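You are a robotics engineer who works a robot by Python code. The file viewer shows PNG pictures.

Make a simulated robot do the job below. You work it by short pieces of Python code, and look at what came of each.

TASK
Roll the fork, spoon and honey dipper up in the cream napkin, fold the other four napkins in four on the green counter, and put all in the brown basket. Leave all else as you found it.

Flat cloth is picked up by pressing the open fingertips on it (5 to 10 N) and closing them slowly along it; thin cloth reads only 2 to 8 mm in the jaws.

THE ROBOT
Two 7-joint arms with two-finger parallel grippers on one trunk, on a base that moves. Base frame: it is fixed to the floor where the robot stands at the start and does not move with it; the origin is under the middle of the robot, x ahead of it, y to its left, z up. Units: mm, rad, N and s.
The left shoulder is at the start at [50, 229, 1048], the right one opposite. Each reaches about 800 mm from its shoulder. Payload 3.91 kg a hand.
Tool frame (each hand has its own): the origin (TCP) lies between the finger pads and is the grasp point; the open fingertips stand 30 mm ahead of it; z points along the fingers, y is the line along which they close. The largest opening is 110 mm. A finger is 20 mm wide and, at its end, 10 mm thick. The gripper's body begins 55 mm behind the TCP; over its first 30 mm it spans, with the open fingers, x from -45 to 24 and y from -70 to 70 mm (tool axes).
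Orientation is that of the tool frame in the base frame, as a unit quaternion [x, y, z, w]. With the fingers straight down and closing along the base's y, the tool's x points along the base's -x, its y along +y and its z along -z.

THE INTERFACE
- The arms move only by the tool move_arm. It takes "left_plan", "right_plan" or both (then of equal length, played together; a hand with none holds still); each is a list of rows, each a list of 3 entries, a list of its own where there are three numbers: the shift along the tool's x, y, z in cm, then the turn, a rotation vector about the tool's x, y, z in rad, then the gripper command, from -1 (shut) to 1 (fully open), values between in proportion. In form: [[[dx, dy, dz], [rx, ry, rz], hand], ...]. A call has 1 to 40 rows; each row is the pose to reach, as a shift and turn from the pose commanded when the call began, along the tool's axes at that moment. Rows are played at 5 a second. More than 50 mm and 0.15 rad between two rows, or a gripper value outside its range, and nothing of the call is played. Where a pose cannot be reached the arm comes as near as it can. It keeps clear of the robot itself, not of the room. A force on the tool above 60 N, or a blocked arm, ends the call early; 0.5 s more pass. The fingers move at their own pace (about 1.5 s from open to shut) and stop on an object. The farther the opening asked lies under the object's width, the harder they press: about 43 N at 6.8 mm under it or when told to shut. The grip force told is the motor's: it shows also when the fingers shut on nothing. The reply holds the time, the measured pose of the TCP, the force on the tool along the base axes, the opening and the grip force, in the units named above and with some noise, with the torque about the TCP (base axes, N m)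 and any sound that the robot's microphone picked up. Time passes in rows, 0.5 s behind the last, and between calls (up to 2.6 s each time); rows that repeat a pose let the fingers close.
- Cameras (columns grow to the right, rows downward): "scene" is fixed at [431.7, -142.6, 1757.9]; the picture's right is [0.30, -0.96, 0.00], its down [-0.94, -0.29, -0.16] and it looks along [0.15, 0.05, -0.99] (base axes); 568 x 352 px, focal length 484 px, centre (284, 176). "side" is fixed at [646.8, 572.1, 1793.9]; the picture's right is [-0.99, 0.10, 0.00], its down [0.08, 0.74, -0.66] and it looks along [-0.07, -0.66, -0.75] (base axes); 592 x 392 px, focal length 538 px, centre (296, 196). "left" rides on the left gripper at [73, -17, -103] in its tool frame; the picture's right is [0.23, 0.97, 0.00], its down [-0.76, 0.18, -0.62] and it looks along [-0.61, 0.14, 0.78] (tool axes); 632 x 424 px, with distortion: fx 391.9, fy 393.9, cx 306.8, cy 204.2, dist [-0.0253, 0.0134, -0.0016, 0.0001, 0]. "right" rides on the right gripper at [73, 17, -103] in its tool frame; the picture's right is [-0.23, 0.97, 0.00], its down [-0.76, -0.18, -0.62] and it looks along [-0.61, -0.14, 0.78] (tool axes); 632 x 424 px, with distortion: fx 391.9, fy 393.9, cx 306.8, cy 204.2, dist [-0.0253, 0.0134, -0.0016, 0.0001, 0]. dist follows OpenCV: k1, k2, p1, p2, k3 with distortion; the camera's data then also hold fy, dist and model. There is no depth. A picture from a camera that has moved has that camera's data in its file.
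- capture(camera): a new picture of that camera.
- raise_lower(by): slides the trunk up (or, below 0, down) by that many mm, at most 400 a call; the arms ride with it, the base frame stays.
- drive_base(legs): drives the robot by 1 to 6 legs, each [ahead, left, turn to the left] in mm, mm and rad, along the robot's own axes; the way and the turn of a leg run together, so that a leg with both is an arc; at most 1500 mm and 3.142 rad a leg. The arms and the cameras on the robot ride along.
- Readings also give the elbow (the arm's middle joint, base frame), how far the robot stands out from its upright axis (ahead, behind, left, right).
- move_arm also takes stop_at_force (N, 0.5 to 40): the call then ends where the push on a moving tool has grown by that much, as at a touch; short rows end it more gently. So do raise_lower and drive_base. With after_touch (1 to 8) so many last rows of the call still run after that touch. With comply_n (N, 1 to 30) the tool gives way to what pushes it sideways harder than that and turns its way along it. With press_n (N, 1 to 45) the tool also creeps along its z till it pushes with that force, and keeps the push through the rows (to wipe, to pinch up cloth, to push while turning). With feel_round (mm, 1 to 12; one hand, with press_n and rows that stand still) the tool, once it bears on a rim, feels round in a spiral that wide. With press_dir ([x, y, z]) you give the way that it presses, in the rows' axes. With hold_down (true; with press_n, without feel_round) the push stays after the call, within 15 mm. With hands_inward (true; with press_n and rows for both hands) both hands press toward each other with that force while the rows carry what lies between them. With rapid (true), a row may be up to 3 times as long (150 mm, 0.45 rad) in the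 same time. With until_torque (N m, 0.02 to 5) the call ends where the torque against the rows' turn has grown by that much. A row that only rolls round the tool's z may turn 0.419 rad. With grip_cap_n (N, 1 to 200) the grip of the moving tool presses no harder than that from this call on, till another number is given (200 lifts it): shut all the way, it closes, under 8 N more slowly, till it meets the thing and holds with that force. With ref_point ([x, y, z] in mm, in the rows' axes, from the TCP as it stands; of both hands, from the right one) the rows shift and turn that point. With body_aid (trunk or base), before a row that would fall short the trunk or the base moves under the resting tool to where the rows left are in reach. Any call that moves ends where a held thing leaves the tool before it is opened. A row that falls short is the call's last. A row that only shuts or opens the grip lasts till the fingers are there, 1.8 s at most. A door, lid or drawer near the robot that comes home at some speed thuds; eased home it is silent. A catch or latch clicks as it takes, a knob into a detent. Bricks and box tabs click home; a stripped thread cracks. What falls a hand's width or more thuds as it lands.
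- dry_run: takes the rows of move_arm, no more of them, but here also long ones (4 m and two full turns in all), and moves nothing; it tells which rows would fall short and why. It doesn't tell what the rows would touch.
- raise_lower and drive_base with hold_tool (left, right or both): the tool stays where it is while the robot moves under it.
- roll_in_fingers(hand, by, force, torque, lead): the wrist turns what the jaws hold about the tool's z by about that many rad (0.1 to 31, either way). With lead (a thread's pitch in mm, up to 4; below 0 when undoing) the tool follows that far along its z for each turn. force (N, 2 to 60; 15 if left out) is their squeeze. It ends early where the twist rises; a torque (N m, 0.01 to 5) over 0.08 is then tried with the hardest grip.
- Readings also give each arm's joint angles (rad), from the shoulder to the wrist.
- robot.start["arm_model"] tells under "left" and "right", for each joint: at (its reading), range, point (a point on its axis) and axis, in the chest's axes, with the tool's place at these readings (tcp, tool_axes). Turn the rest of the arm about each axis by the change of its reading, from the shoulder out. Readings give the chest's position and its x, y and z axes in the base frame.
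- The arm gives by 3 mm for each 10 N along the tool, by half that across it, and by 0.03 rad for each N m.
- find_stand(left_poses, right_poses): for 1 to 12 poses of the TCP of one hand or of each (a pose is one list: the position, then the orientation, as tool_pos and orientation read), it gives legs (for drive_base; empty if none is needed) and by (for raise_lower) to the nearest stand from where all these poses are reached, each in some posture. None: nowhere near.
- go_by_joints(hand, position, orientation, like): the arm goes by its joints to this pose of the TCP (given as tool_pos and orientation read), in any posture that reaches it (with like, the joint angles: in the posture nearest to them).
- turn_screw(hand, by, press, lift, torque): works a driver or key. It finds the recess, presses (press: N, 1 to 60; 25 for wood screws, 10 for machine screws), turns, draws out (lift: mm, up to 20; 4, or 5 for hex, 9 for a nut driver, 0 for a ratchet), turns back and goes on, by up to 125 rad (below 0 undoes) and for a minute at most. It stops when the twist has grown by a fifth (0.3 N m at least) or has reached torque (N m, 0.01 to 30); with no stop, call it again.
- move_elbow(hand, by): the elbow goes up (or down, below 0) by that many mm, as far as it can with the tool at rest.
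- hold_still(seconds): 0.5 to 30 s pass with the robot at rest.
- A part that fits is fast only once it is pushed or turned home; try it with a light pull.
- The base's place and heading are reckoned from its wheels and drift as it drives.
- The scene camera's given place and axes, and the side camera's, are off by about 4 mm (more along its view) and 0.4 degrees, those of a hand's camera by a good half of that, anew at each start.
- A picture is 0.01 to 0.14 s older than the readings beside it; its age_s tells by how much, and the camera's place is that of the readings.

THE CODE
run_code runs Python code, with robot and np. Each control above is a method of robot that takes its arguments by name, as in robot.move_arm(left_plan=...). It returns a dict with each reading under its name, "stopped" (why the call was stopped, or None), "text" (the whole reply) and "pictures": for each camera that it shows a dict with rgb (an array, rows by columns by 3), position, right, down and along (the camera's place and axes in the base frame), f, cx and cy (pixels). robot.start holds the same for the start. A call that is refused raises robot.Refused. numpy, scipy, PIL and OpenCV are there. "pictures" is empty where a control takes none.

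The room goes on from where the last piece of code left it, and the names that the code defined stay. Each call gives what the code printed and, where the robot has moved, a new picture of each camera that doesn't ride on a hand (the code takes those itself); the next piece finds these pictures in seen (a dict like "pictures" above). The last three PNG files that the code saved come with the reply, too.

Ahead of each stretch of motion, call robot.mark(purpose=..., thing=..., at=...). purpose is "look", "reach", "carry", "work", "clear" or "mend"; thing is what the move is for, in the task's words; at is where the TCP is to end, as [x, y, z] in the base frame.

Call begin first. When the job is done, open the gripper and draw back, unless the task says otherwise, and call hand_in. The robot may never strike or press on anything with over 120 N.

Request:
begin()

```text
The code runs in /workdir/runs/start0.
clock: 0.0
left_tool_pos: [471.8, 91.3, 1008.2]
left_orientation: [0.001, 1.0, -0.003, 0.003]
left_force: [0.0, 0.0, 0.0]
left_ft_torque: [0.0, 0.0, 0.0]
left_opening: 110.0
left_grip_force: 0.0
left_joint angles: [1.937, 0.456, -1.604, 1.532, 1.894, -1.702, 1.094]
left_elbow: [317.9, 346.9, 1150.0]
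right_tool_pos: [329.9, -598.8, 980.3]
right_orientation: [0.001, 1.0, 0.0, -0.004]
right_force: [0.0, 0.0, 0.0]
right_ft_torque: [0.0, 0.0, 0.0]
right_opening: 110.0
right_grip_force: 0.1
right_joint angles: [1.918, 0.162, 1.511, 1.466, 1.223, 1.607, 1.499]
right_elbow: [334.0, -298.9, 1153.1]
trunk travel left (down, up): [-268.0, 235.0]
robot x, y, heading: [-3.5, 1.2, -0.003]
stands out: [520.0, 300.0, 410.0, 670.0]
chest position: [-0.0, -0.0, 1048.5]
chest axes: [[1.0, 0.0, 0.0], [0.0, 1.0, 0.0], [0.0, 0.0, 1.0]]
at 0 s; pictures: scene, side
```

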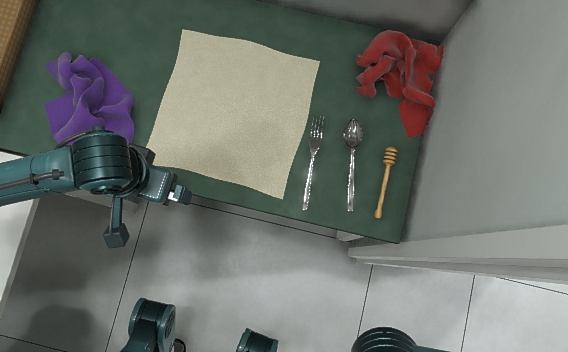

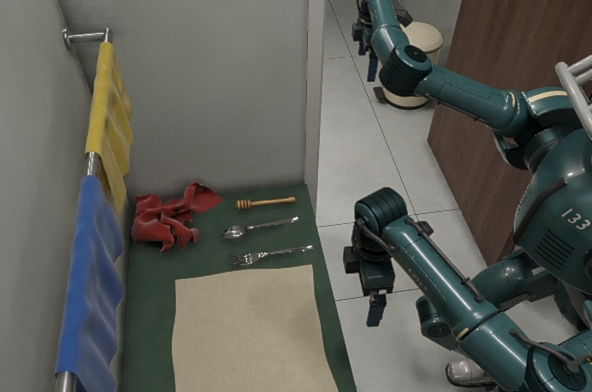

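```python
from PIL import Image
import json
print(robot.start.keys())
for k,v in robot.start.items():
    if k not in ('pictures','text'): print(k, v)
def save(p, name, s=2):
    im=Image.fromarray(p['rgb']); im=im.resize((im.width*s,im.height*s),Image.LANCZOS); im.save(name)
pics={}
for c in ['scene','side','left','right']:
    r=robot.capture(camera=c); pics[c]=r['pictures'][c]
    print(c,{k:v for k,v in pics[c].items() if k!='rgb'})
save(pics['scene'],'scene.png',3); save(pics['side'],'side.png',3)
a=np.concatenate([pics['left']['rgb'],pics['right']['rgb']],1); Image.fromarray(a).save('hands.png')
```

```text
dict_keys(['stopped', 'text', 'clock', 'left_tool_pos', 'left_orientation', 'left_force', 'left_ft_torque', 'left_opening', 'left_grip_force', 'left_joint angles', 'left_elbow', 'right_tool_pos', 'right_orientation', 'right_force', 'right_ft_torque', 'right_opening', 'right_grip_force', 'right_joint angles', 'right_elbow', 'trunk travel left (down, up)', 'robot x, y, heading', 'stands out', 'chest position', 'chest axes', 'pictures', 'arm_model'])
stopped None
clock 0.0
left_tool_pos [471.8, 91.3, 1008.2]
left_orientation [0.001, 1.0, -0.003, 0.003]
left_force [0.0, 0.0, 0.0]
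left_ft_torque [0.0, 0.0, 0.0]
left_opening 110.0
left_grip_force 0.0
left_joint angles [1.937, 0.456, -1.604, 1.532, 1.894, -1.702, 1.094]
left_elbow [317.9, 346.9, 1150.0]
right_tool_pos [329.9, -598.8, 980.3]
right_orientation [0.001, 1.0, 0.0, -0.004]
right_force [0.0, 0.0, 0.0]
right_ft_torque [0.0, 0.0, 0.0]
right_opening 110.0
right_grip_force 0.1
right_joint angles [1.918, 0.162, 1.511, 1.466, 1.223, 1.607, 1.499]
right_elbow [334.0, -298.9, 1153.1]
trunk travel left (down, up) [-268.0, 235.0]
robot x, y, heading [-3.5, 1.2, -0.003]
stands out [520.0, 300.0, 410.0, 670.0]
chest position [-0.0, -0.0, 1048.5]
chest axes [[1.0, 0.0, 0.0], [0.0, 1.0, 0.0], [0.0, 0.0, 1.0]]
arm_model {'left': {'at': [1.93662, 0.45501, -1.60378, 1.53327, 1.89455, -1.70205, 1.09415], 'range': [[-1.15192, 2.96706], [-0.40143, 2.56563], [-2.56563, 2.56563], [0.03491, 2.51327], [-2.86234, 2.86234], [-2.00713, 2.00713], [-3.00197, 3.00197]], 'point': [[50.0, 164.6, 0.0], [50.0, 229.0, 0.0], [128.0, 269.9, 29.9], [318.5, 347.3, 102.1], [378.4, 272.2, 121.7], [470.9, 92.6, 150.0], [471.1, 92.2, 95.0]], 'axis': [[0.0, -1.0, 0.0], [-0.3577, 0.0, 0.9338], [-0.8388, -0.4395, -0.3213], [0.344, 0.0296, -0.9385], [-0.4532, 0.8806, -0.1384], [-0.8891, -0.4578, -0.0013], [-0.0047, 0.0062, 1.0]], 'slides': [False, False, False, False, False, False, False], 'tcp': [471.8, 91.4, -40.0], 'tool_axes': [[-1.0, 0.0011, -0.0047], [0.0011, 1.0, -0.0062], [0.0047, -0.0062, -1.0]]}, 'right': {'at': [1.91847, 0.16197, 1.51128, 1.4652, 1.22295, 1.60745, 1.49854], 'range': [[-1.15192, 2.96706], [-0.40143, 2.56563], [-2.56563, 2.56563], [0.03491, 2.51327], [-2.86234, 2.86234], [-2.00713, 2.00713], [-3.00197, 3.00197]], 'point': [[50.0, -164.6, 0.0], [50.0, -229.0, 0.0], [136.3, -244.0, 31.3], [334.2, -298.7, 104.3],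 [346.0, -395.5, 114.4], [331.1, -598.8, 121.9], [330.8, -598.8, 66.9]], 'axis': [[0.0, -1.0, 0.0], [0.3407, 0.0, -0.9402], [0.9279, -0.1613, 0.3363], [0.3311, -0.0586, -0.9418], [-0.0729, -0.9967, 0.0364], [0.9973, -0.0732, -0.0068], [-0.0068, 0.0007, -1.0]], 'slides': [False, False, False, False, False, False, False], 'tcp': [329.9, -598.7, -68.1], 'tool_axes': [[-1.0, 0.001, 0.0068], [0.001, 1.0, 0.0007], [-0.0068, 0.0007, -1.0]]}}
scene {'position': array([ 431.7, -142.6, 1757.9]), 'right': array([ 0.2963, -0.9551,  0.    ]), 'down': array([-0.9431, -0.2926, -0.158 ]), 'along': array([ 0.1509,  0.0468, -0.9874]), 'f': 483.6, 'cx': 284.0, 'cy': 176.0, 'age_s': 0.097}
side {'position': array([ 646.8,  572.1, 1793.9]), 'right': array([-0.9946,  0.1039,  0.    ]), 'down': array([ 0.0778,  0.7446, -0.6629]), 'along': array([-0.0689, -0.6593, -0.7487]), 'f': 538.5, 'cx': 296.0, 'cy': 196.0, 'age_s': 0.12}
left {'position': array([ 397.9,   74.8, 1110.2]), 'right': array([-0.226 ,  0.9742, -0.0068]), 'down': array([0.7585, 0.1803, 0.6263]), 'along': array([ 0.6113,  0.1363, -0.7796]), 'f': 391.9, 'cx': 306.8, 'cy': 204.2, 'fy': 393.9, 'dist': array([-0.0253,  0.0134, -0.0016,  0.0001,  0.    ]), 'model': 'radial', 'age_s': 0.099}
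right {'position': array([ 258.1, -582.6, 1082.7]), 'right': array([ 2.283e-01,  9.735e-01, -3.000e-04]), 'down': array([ 0.7652, -0.1793,  0.6183]), 'along': array([ 0.602 , -0.1415, -0.786 ]), 'f': 391.9, 'cx': 306.8, 'cy': 204.2, 'fy': 393.9, 'dist': array([-0.0253,  0.0134, -0.0016,  0.0001,  0.    ]), 'model': 'radial', 'age_s': 0.097}
at 0 s; pictures: scene.png, side.png, hands.png
```

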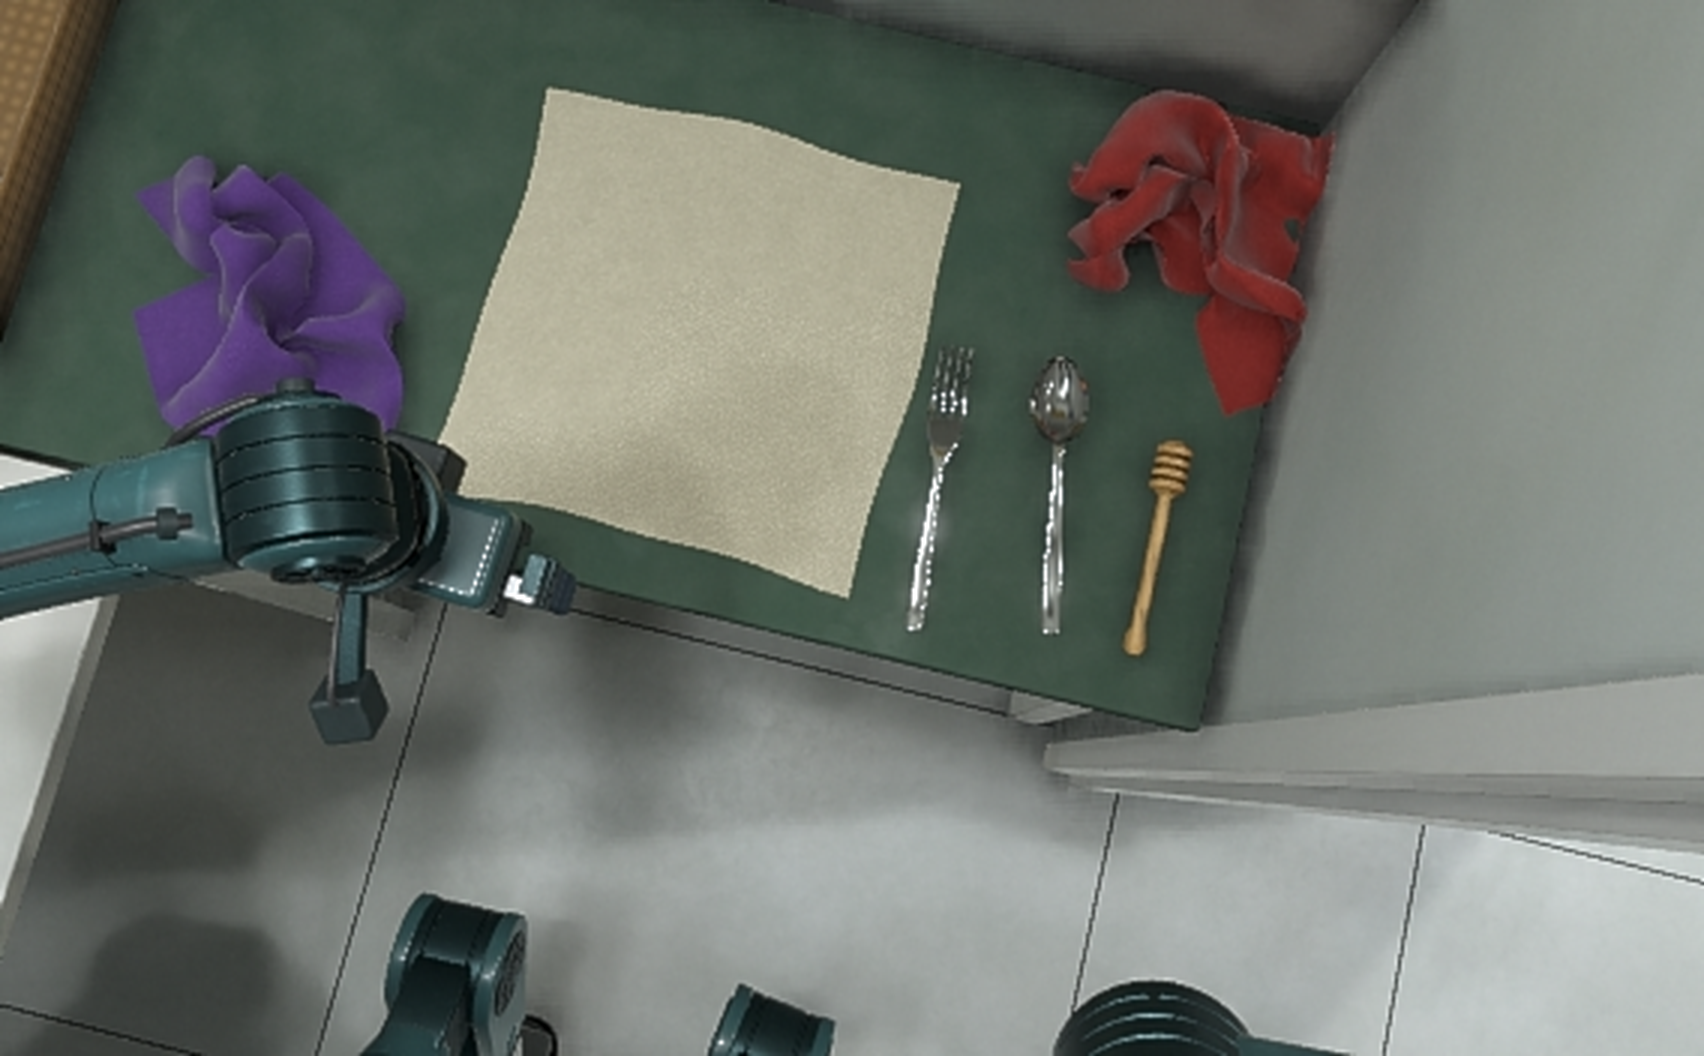

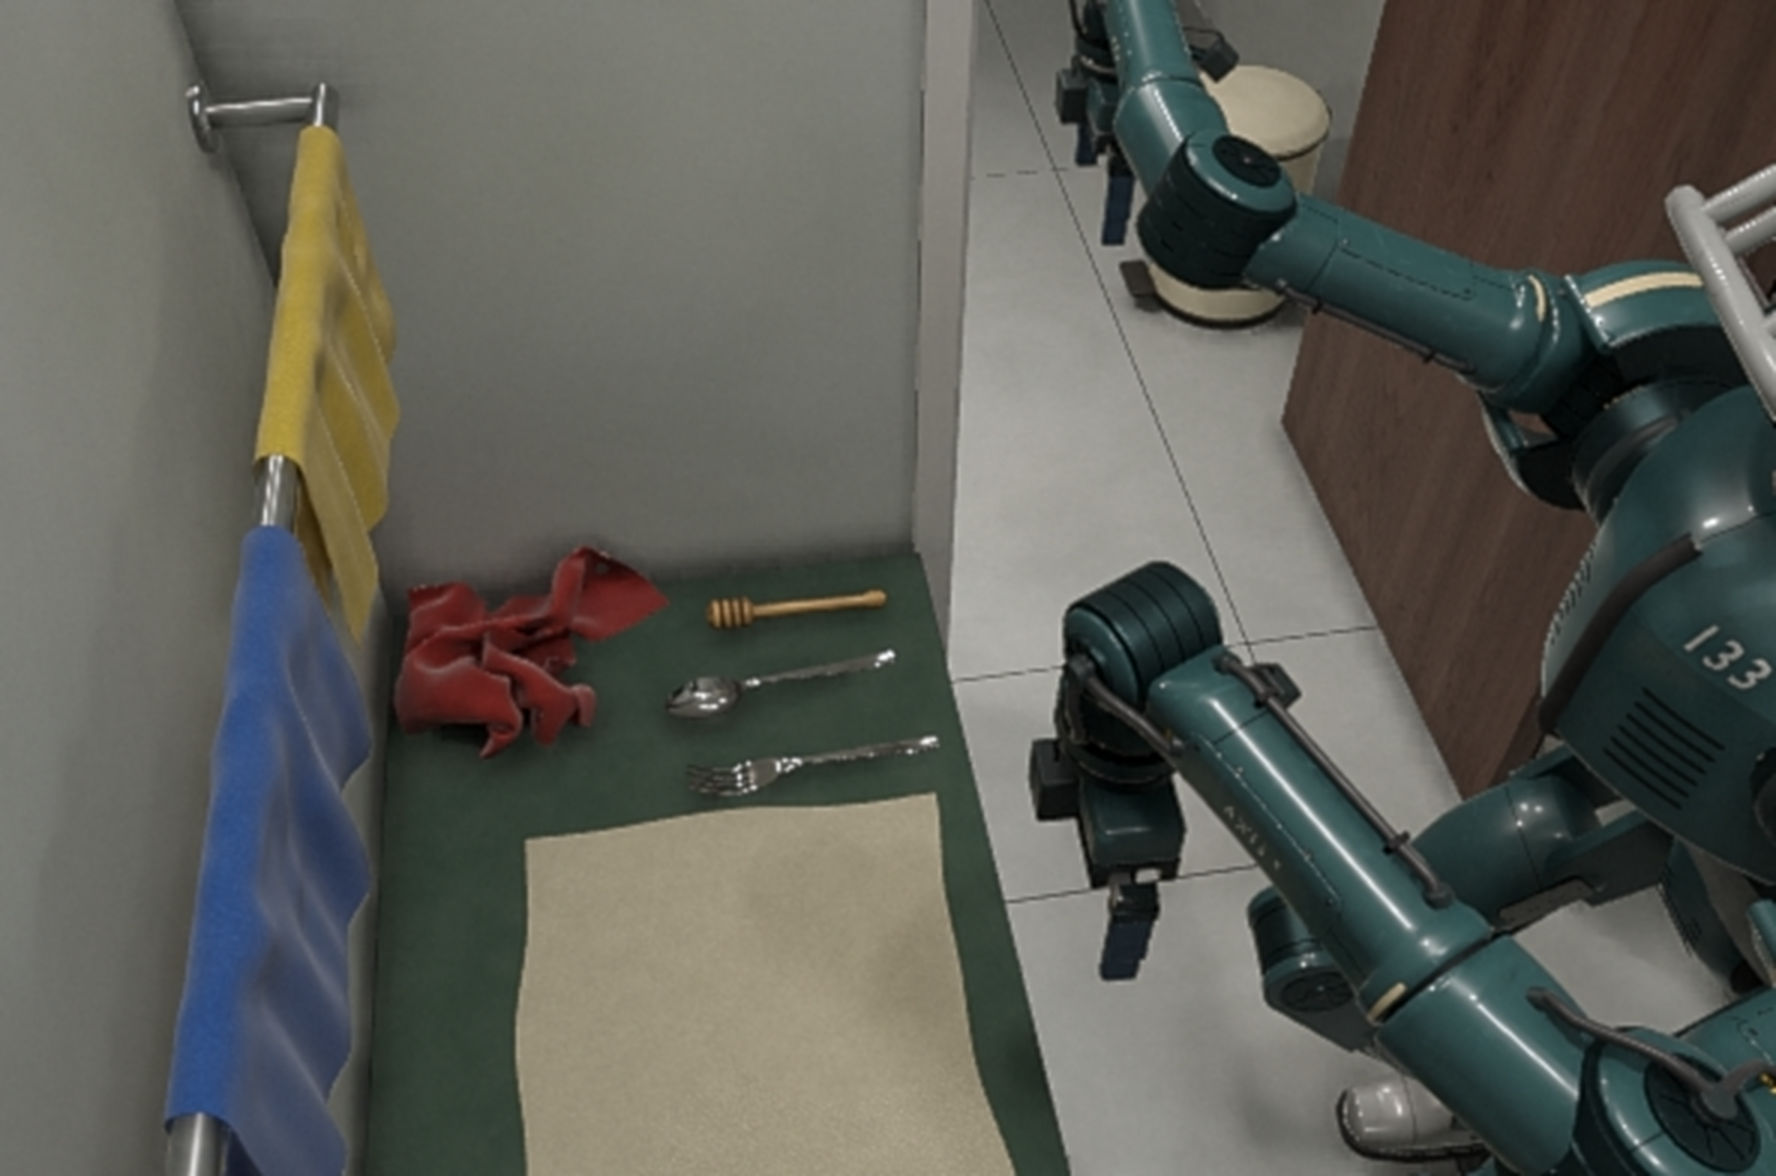

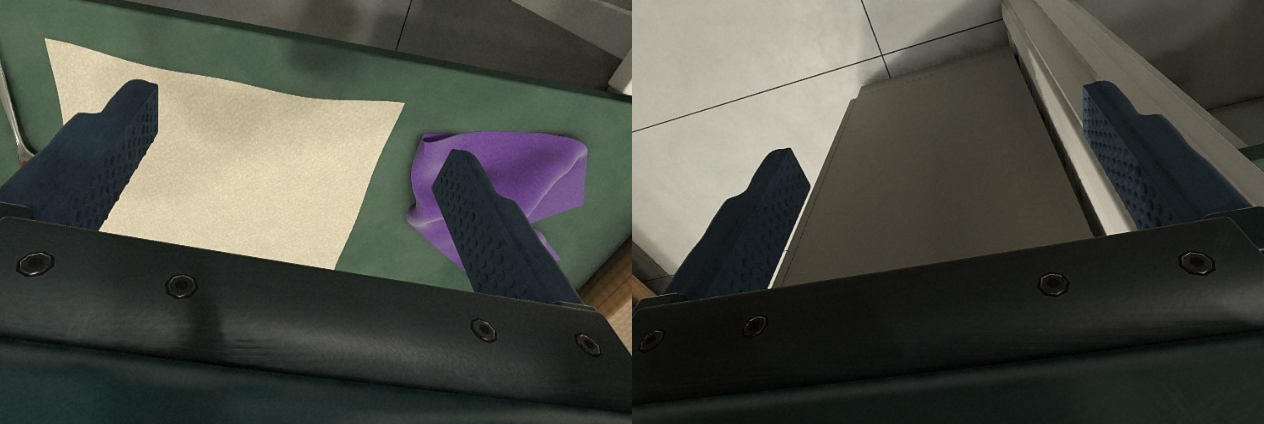

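```python
import cv2
def ray(p,u,v):
    if 'dist' in p:
        K=np.array([[p['f'],0,p['cx']],[0,p['fy'],p['cy']],[0,0,1]])
        xy=cv2.undistortPoints(np.array([[[u,v]]],float),K,np.array(p['dist'],float))[0,0]
    else: xy=((u-p['cx'])/p['f'],(v-p['cy'])/p['f'])
    d=np.array(p['along'])+xy[0]*np.array(p['right'])+xy[1]*np.array(p['down'])
    return np.array(p['position'],float),d/np.linalg.norm(d)
def onz(p,u,v,z):
    o,d=ray(p,u,v); return o+d*(z-o[2])/d[2]
def onx(p,u,v,x):
    o,d=ray(p,u,v); return o+d*(x-o[0])/d[0]
def ony(p,u,v,y):
    o,d=ray(p,u,v); return o+d*(y-o[1])/d[1]
def tri(*obs):
    A=np.zeros((3,3));b=np.zeros(3);R=[]
    for p,u,v in obs:
        o,d=ray(p,u,v);M=np.eye(3)-np.outer(d,d);A+=M;b+=M@o;R.append((o,M))
    x=np.linalg.solve(A,b)
    return x.round(1),[round(float(np.linalg.norm(M@(x-o))),1) for o,M in R]
def proj(p,X):
    X=np.atleast_2d(np.array(X,float))-np.array(p['position'])
    z=X@np.array(p['along']);x=X@np.array(p['right'])/z;y=X@np.array(p['down'])/z
    if 'dist' in p:
        k1,k2,p1,p2,k3=p['dist'];r2=x*x+y*y;f=1+k1*r2+k2*r2*r2
        x,y=x*f+2*p1*x*y+p2*(r2+2*x*x),y*f+p1*(r2+2*y*y)+2*p2*x*y
        return np.stack([x*p['f']+p['cx'],y*p['fy']+p['cy']],1)
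    return np.stack([x*p['f']+p['cx'],y*p['f']+p['cy']],1)
S,D,L,Rr=pics['scene'],pics['side'],pics['left'],pics['right']
f=lambda a:(a+0.5)/3-0.5
def s3(p,u,v): return (p,f(u),f(v))
print('far right',tri(s3(S,961,184),s3(D,527,840)))
print('near right',tri(s3(S,850,598),s3(D,936,793)), tri(s3(S,850,598),s3(D,936,793),(L,45,39)))
print('counter nr',tri(s3(S,1198,730),s3(D,918,553)))
print('dipper end',tri(s3(S,1134,655),s3(D,886,598)))
print('dipper head',tri(s3(S,1175,441),s3(D,707,614)))
print('spoon end',tri(s3(S,1051,633),s3(D,895,656)))
print('fork end',tri(s3(S,914,630),s3(D,939,741)))
print('red tip',tri(s3(S,1229,414),s3(D,668,602)))
```

```text
far right (array([840.7, -97. , 786.6]), [2.6, 2.6])
near right (array([ 537.5, -109.2,  783.8]), [2.7, 2.7]) (array([ 537.1, -110. ,  784.9]), [2.7, 3.0, 1.9])
counter nr (array([ 522.1, -357.3,  780.7]), [2.7, 2.7])
dipper end (array([ 555.9, -301.4,  789.9]), [2.1, 2.1])
dipper head (array([ 702.1, -287.5,  802.8]), [2.9, 2.9])
spoon end (array([ 554.5, -245.3,  782.7]), [2.1, 2.1])
fork end (array([ 529.4, -156.7,  784. ]), [2.5, 2.5])
red tip (array([ 735.7, -320.6,  784.2]), [2.0, 2.0])
at 0 s; pictures: none, as the robot has not moved
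```

```python
ZC=783.
def ortho(p,z=None,x0=450,x1=1050,y0=-450,y1=650,s=1.5,grid=50):
    z=ZC if z is None else z
    H=int((x1-x0)*s);W=int((y1-y0)*s)
    xs=x1-(np.arange(H)+.5)/s; ys=y1-(np.arange(W)+.5)/s
    X,Y=np.meshgrid(xs,ys,indexing='ij')
    P=np.stack([X.ravel(),Y.ravel(),np.full(X.size,z)],1)
    uv=proj(p,P).astype(np.float32)
    dd=(P-np.array(p['position']))@np.array(p['along']); uv[dd<10]=-100
    uv=uv.reshape(H,W,2)
    im=cv2.remap(p['rgb'],uv[...,0],uv[...,1],cv2.INTER_CUBIC)
    im=np.ascontiguousarray(im)
    if grid:
        ov=im.copy()
        for x in range(int(np.ceil(x0/grid)*grid),int(x1)+1,grid):
            r=int((x1-x)*s);cv2.line(ov,(0,r),(W,r),(255,255,255),1)
        for y in range(int(np.ceil(y0/grid)*grid),int(y1)+1,grid):
            c=int((y1-y)*s);cv2.line(ov,(c,0),(c,H),(255,255,255),1)
        im=cv2.addWeighted(im,.75,ov,.25,0)
        for x in range(int(np.ceil(x0/grid)*grid),int(x1)+1,grid):
            r=int((x1-x)*s);cv2.putText(im,str(x),(2,r-2),0,.42,(255,255,0),1)
        for y in range(int(np.ceil(y0/grid)*grid),int(y1)+1,grid):
            c=int((y1-y)*s);cv2.putText(im,str(y),(c+2,12),0,.42,(0,255,255),1)
    return im
Image.fromarray(ortho(S)).save('o1.png');Image.fromarray(ortho(D)).save('o2.png');Image.fromarray(ortho(L)).save('o3.png')
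```

```text
at 0 s; pictures: o1.png, o2.png, o3.png
```

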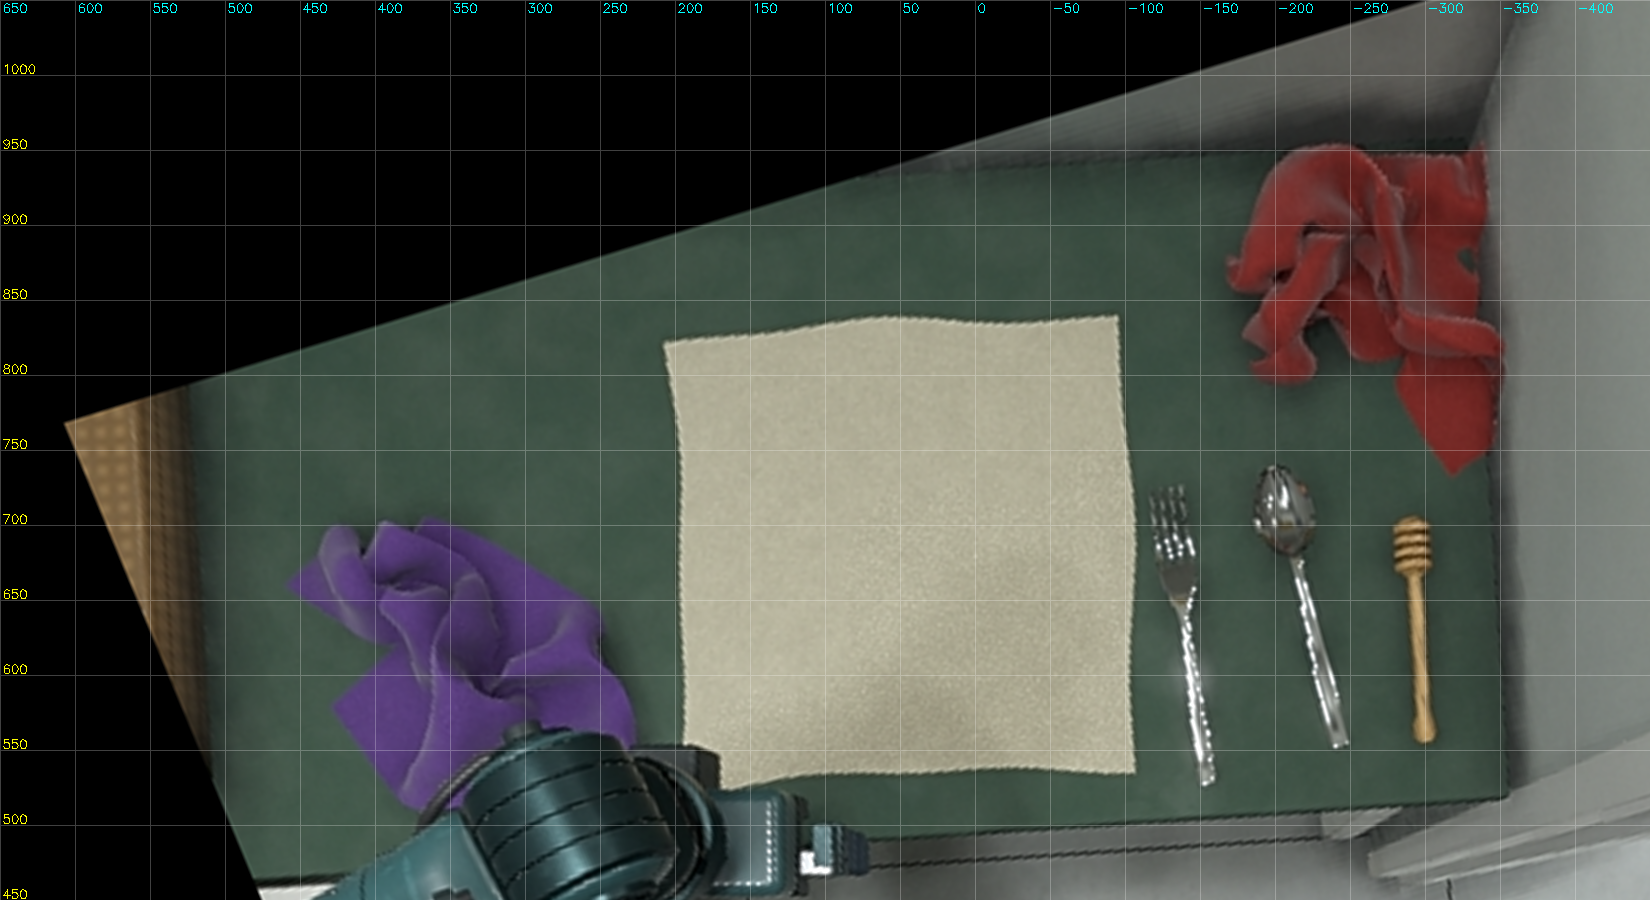

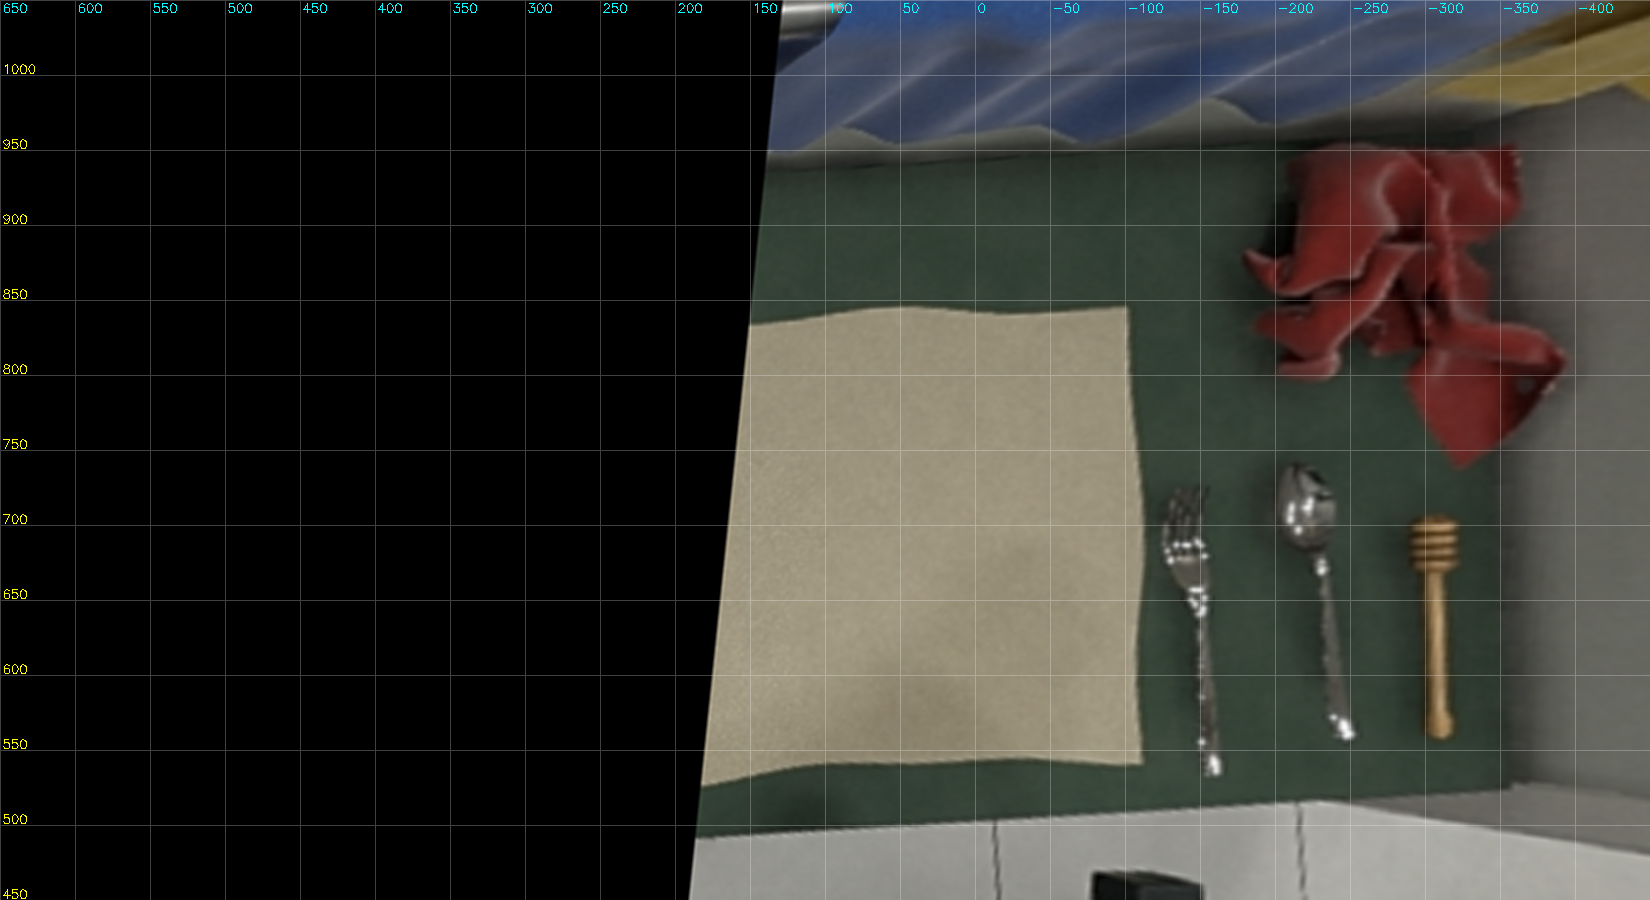

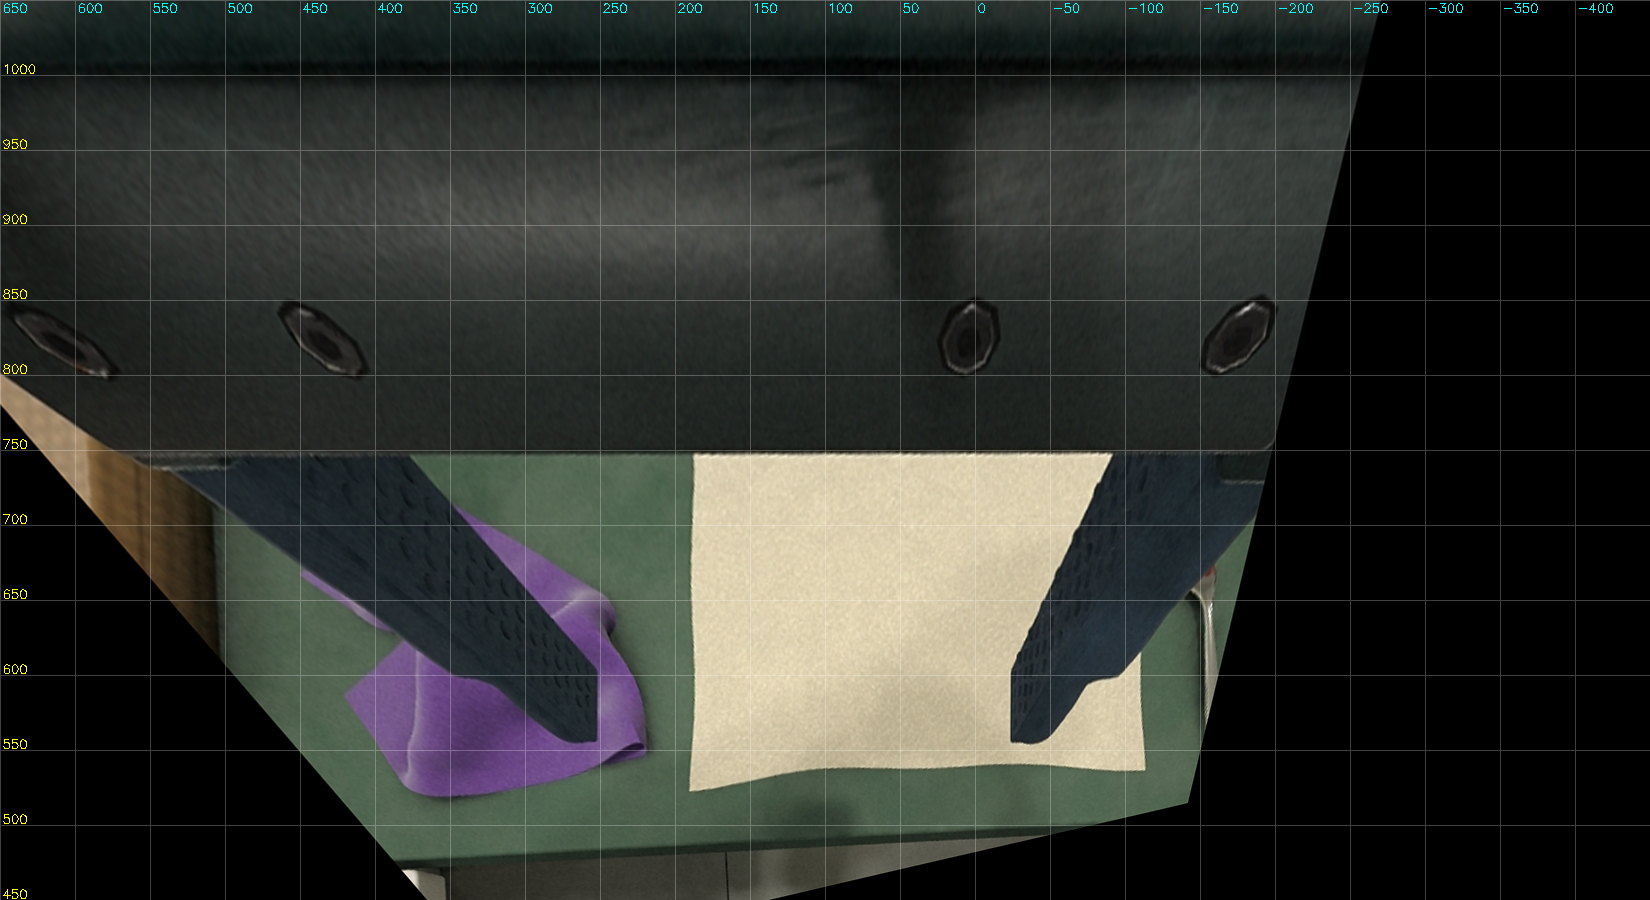

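```python
print('frame foot scene',onz(*s3(S,1047,745),0),onz(*s3(S,1045,770),0))
print('leg', onz(*s3(S,1012,720),0), onz(*s3(S,412,640),0), onz(*s3(S,385,640),0))
print('white foot',onz(*s3(S,120,600),0),onz(*s3(S,0,960),0))
for z in (0,400,500,600,800): print(z,'white top',onz(*s3(S,100,600),z).round(),onz(*s3(S,0,910),z).round())
print('brown panel foot', onz(*s3(D,1283,422),0),onz(*s3(D,1470,800),0))
print('bin', onz(*s3(D,1220,325),0))
for z in (0,200,400,600):print(z,'robot bits',onz(*s3(S,470,900),z).round(),onz(*s3(S,785,1000),z).round())
# wall plane
a=np.array([955,-320.]);b=np.array([932,80.]);ex=np.array([-(b-a)[1],(b-a)[0]]);ex/=-np.linalg.norm(ex);print(ex,np.degrees(np.arctan2(ex[1],ex[0])))
def onwall(p,u,v,off):
    o,d=ray(p,u,v);n=np.array([ex[0],ex[1],0]);c=n[:2]@a-off
    return (o+d*(c-n@o)/(n@d)).round()
print('flange',onwall(*s3(D,198,118),0))
for off in (50,60,70,80,90):
    print(off,'rail end',onwall(*s3(D,325,100),off),'yel',onwall(*s3(D,320,130),off),onwall(*s3(D,277,460),off),'blue',onwall(*s3(D,272,530),off),onwall(*s3(D,197,1115),off))
im=Image.fromarray(D['rgb']).crop((40,10,160,392)).resize((480,1528),Image.LANCZOS);im.save('a.png')
save(Rr,'b.png',2);save(L,'c.png',2)
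```

```text
frame foot scene [ 518.83500697 -359.05646156    0.        ] [ 489.70889337 -364.93576738    0.        ]
leg [ 534.94275434 -310.67463599    0.        ] [411.78599493 410.95628603   0.        ] [402.08750248 442.21862197   0.        ]
white foot [352.28513916 767.20672102   0.        ] [-84.08306809 743.58743364   0.        ]
0 white top [345. 790.   0.] [-31. 766.   0.]
400 white top [365. 578. 400.] [ 74. 559. 400.]
500 white top [370. 525. 500.] [100. 507. 500.]
600 white top [375. 472. 600.] [127. 456. 600.]
800 white top [384. 366. 800.] [179. 352. 800.]
brown panel foot [-1.95887785e+02 -1.30292266e+03 -2.27373675e-13] [-247.5661277  -554.73706392    0.        ]
bin [-1.52697047e+02 -1.55605986e+03  2.27373675e-13]
0 robot bits [144. 241.   0.] [ 145. -148.    0.]
200 robot bits [176. 197. 200.] [ 178. -148.  200.]
400 robot bits [209. 153. 400.] [ 211. -147.  400.]
600 robot bits [242. 110. 600.] [ 243. -146.  600.]
[0.99835096 0.05740518] 3.2908836860672928
flange [ 952. -270. 1286.]
50 rail end [ 908. -372. 1232.] yel [ 906. -334. 1234.] [ 889.  -35. 1236.] blue [ 886.    8. 1231.] [ 869.  304. 1233.]
60 rail end [ 895. -326. 1259.] yel [ 893. -290. 1261.] [ 877.   -6. 1263.] blue [ 874.   36. 1259.] [ 858.  317. 1261.]
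70 rail end [ 883. -280. 1287.] yel [ 881. -246. 1289.] [ 865.   23. 1290.] blue [ 863.   63. 1286.] [ 848.  330. 1288.]
80 rail end [ 870. -235. 1314.] yel [ 868. -202. 1316.] [ 853.   53. 1317.] blue [ 851.   90. 1313.] [ 837.  343. 1315.]
90 rail end [ 857. -189. 1341.] yel [ 856. -158. 1343.] [ 842.   82. 1344.] blue [ 840.  117. 1340.] [ 826.  356. 1342.]
at 0 s; pictures: a.png, b.png, c.png
```

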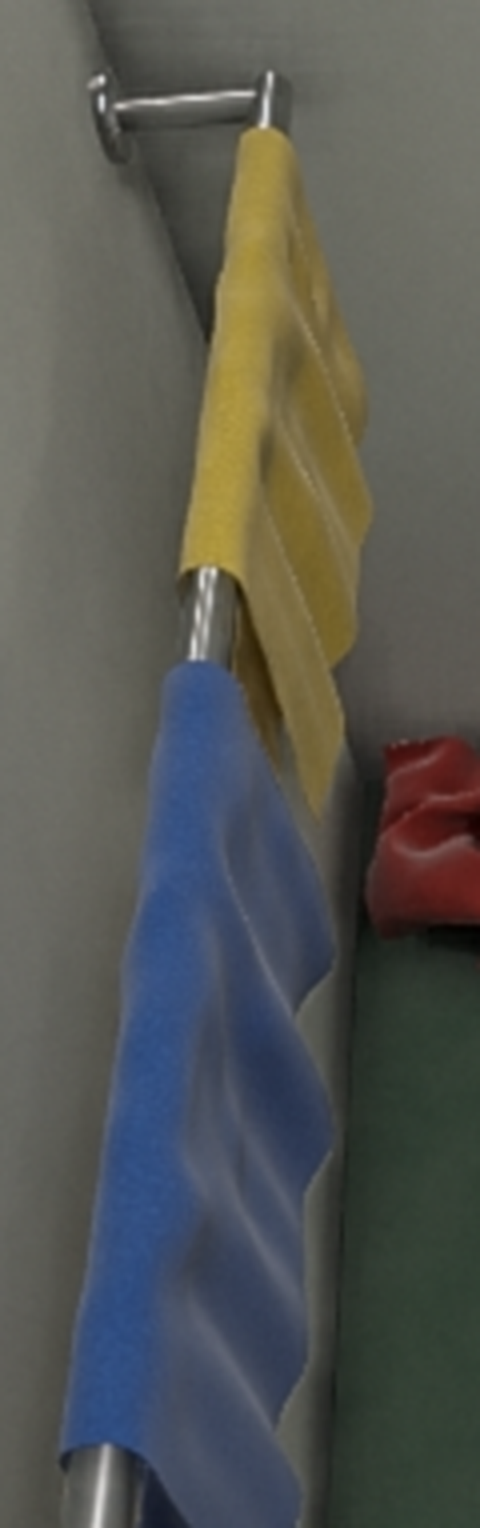

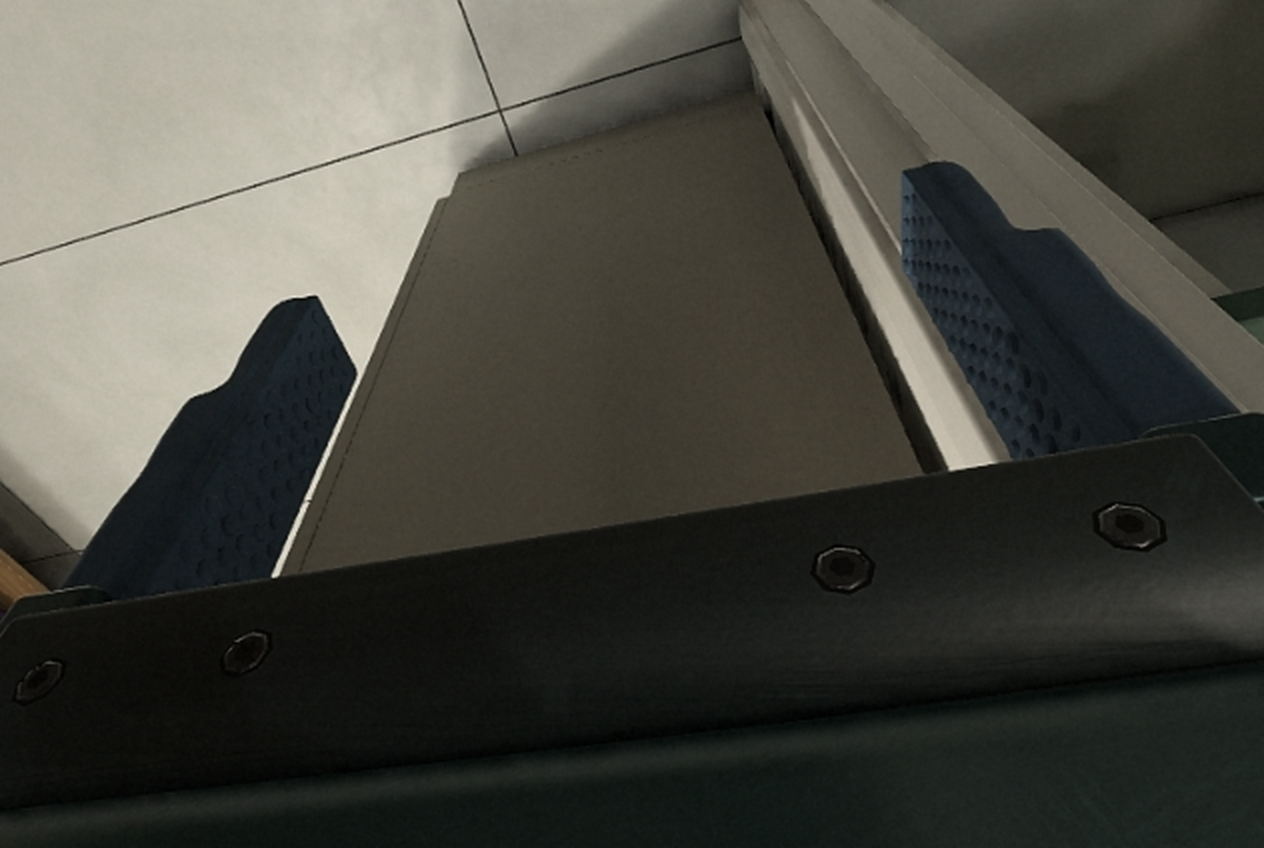

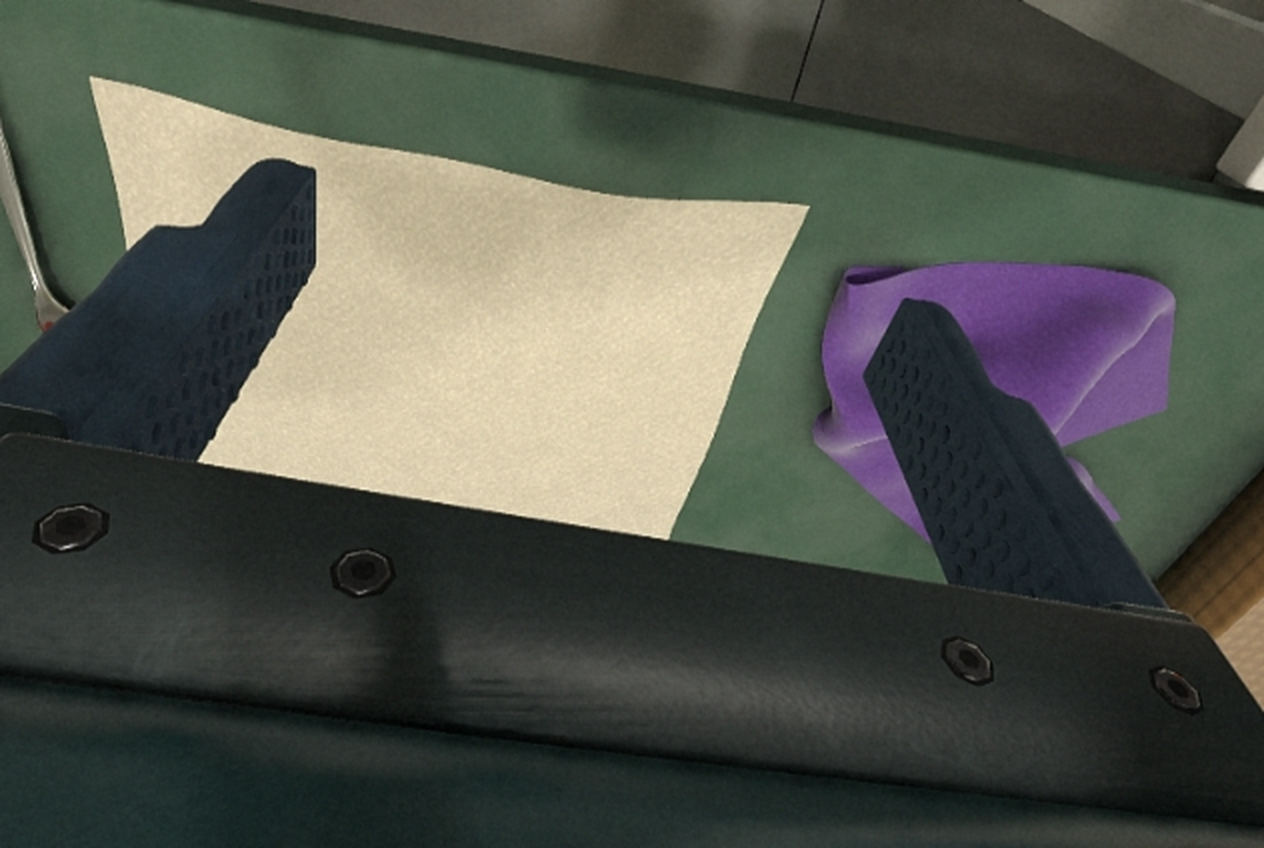

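```python
from scipy.spatial.transform import Rotation as Rot, Slerp
from scipy.interpolate import CubicSpline, PchipInterpolator
AM=robot.start['arm_model']
ST={k:v for k,v in robot.start.items() if k not in('pictures','text','arm_model')}
def fk(h,q,chest=None):
    m=AM[h];R=np.eye(3);t=np.zeros(3);P=[];A=[]
    for i in range(7):
        p=np.array(m['point'][i]);a=np.array(m['axis'][i]);a=a/np.linalg.norm(a)
        P.append(R@p+t);A.append(R@a)
        Ri=Rot.from_rotvec(a*(q[i]-m['at'][i])).as_matrix()
        t=R@(p-Ri@p)+t;R=R@Ri
    tcp=R@np.array(m['tcp'])+t;Rt=R@np.array(m['tool_axes']).T
    P=np.array(P);A=np.array(A)
    if chest is None: chest=(np.array(ST['chest position']),np.array(ST['chest axes']).T)
    c,C=chest
    return C@tcp+c,C@Rt,P@C.T+c,A@C.T
for h in('left','right'):
    t,R,P,A=fk(h,ST[h+'_joint angles']);print(t.round(1),R.round(3).tolist());print(P.round())
    t,R,P,A=fk(h,np.zeros(7));print('zero',t.round(1),R.round(2).tolist(),P.round().tolist(),A.round(2).tolist())
r=robot.dry_run(right_plan=[[[0,10,0],[0,0,0],1],[[-20,40,5],[0,0,0],1]]);print(r)
print('foot',onz(*s3(D,1340,1110),30),onz(*s3(D,1255,910),420))
print('door foot',onz(Rr,460/2,172/2,0),onz(Rr,752/2,90/2,0),onz(Rr,740/2,35/2,0))
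print('white corner',tri((L,1218/2,172/2),s3(S,115,520)), 'leg',onz(L,1040/2,10/2,0))
```

```text
[ 472.4   92.  1008.8] [[-1.0, -0.001, 0.006], [-0.001, 1.0, -0.007], [-0.006, -0.007, -1.0]]
[[  50.  165. 1048.]
 [  50.  229. 1048.]
 [ 128.  270. 1078.]
 [ 318.  348. 1151.]
 [ 378.  273. 1170.]
 [ 471.   93. 1199.]
 [ 472.   93. 1144.]]
zero [ 50.2 229.1 248.5] [[-1.0, -0.0, -0.0], [-0.0, 1.0, 0.0], [0.0, 0.0, -1.0]] [[50.0, 165.0, 1048.0], [50.0, 229.0, 1048.0], [50.0, 229.0, 955.0], [70.0, 229.0, 738.0], [50.0, 229.0, 642.0], [50.0, 229.0, 438.0], [50.0, 229.0, 383.0]] [[0.0, -1.0, 0.0], [1.0, 0.0, -0.0], [0.0, -0.0, 1.0], [0.0, -1.0, -0.0], [0.0, -0.0, 1.0], [0.0, -1.0, -0.0], [0.0, -0.0, 1.0]]
[ 329.6 -598.8  980.3] [[-1.0, 0.002, -0.007], [0.002, 1.0, 0.0], [0.007, 0.0, -1.0]]
[[  50. -165. 1048.]
 [  50. -229. 1048.]
 [ 136. -244. 1080.]
 [ 334. -299. 1153.]
 [ 346. -396. 1163.]
 [ 331. -599. 1170.]
 [ 331. -599. 1115.]]
zero [  50.  -229.1  248.5] [[-1.0, 0.0, 0.0], [0.0, 1.0, -0.0], [-0.0, -0.0, -1.0]] [[50.0, -165.0, 1048.0], [50.0, -229.0, 1048.0], [50.0, -229.0, 955.0], [70.0, -229.0, 738.0], [50.0, -229.0, 643.0], [50.0, -229.0, 439.0], [50.0, -229.0, 384.0]] [[0.0, -1.0, 0.0], [-1.0, 0.0, 0.0], [0.0, -0.0, -1.0], [-0.0, -1.0, 0.0], [0.0, -0.0, -1.0], [-0.0, -1.0, 0.0], [0.0, -0.0, -1.0]]
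{'stopped': None, 'text': "right hand would fall short: row 2 (row 2: the arm would meet the robot's body; short by 122.0 mm and 0.0 rad; another posture of the arm reaches the last pose; with body_aid the robot looks for a place from which the rows are in reach)", 'right hand would fall short': "row 2 (row 2: the arm would meet the robot's body; short by 122.0 mm and 0.0 rad; another posture of the arm reaches the last pose; with body_aid the robot looks for a place from which the rows are in reach)", 'pictures': {}}
foot [  57.6533507  -142.92710599   30.        ] [ 211.7724664  -189.12968517  420.        ]
door foot [ 622.67797202 -893.24699165    0.        ] [ 605.35280437 -474.43988568    0.        ] [ 533.9129251 -481.0043609    0.       ]
white corner (array([453.3, 374.3, 780.1]), [19.3, 19.3]) leg [499.90869907 657.89284974   0.        ]
at 0 s; pictures: scene, side
```

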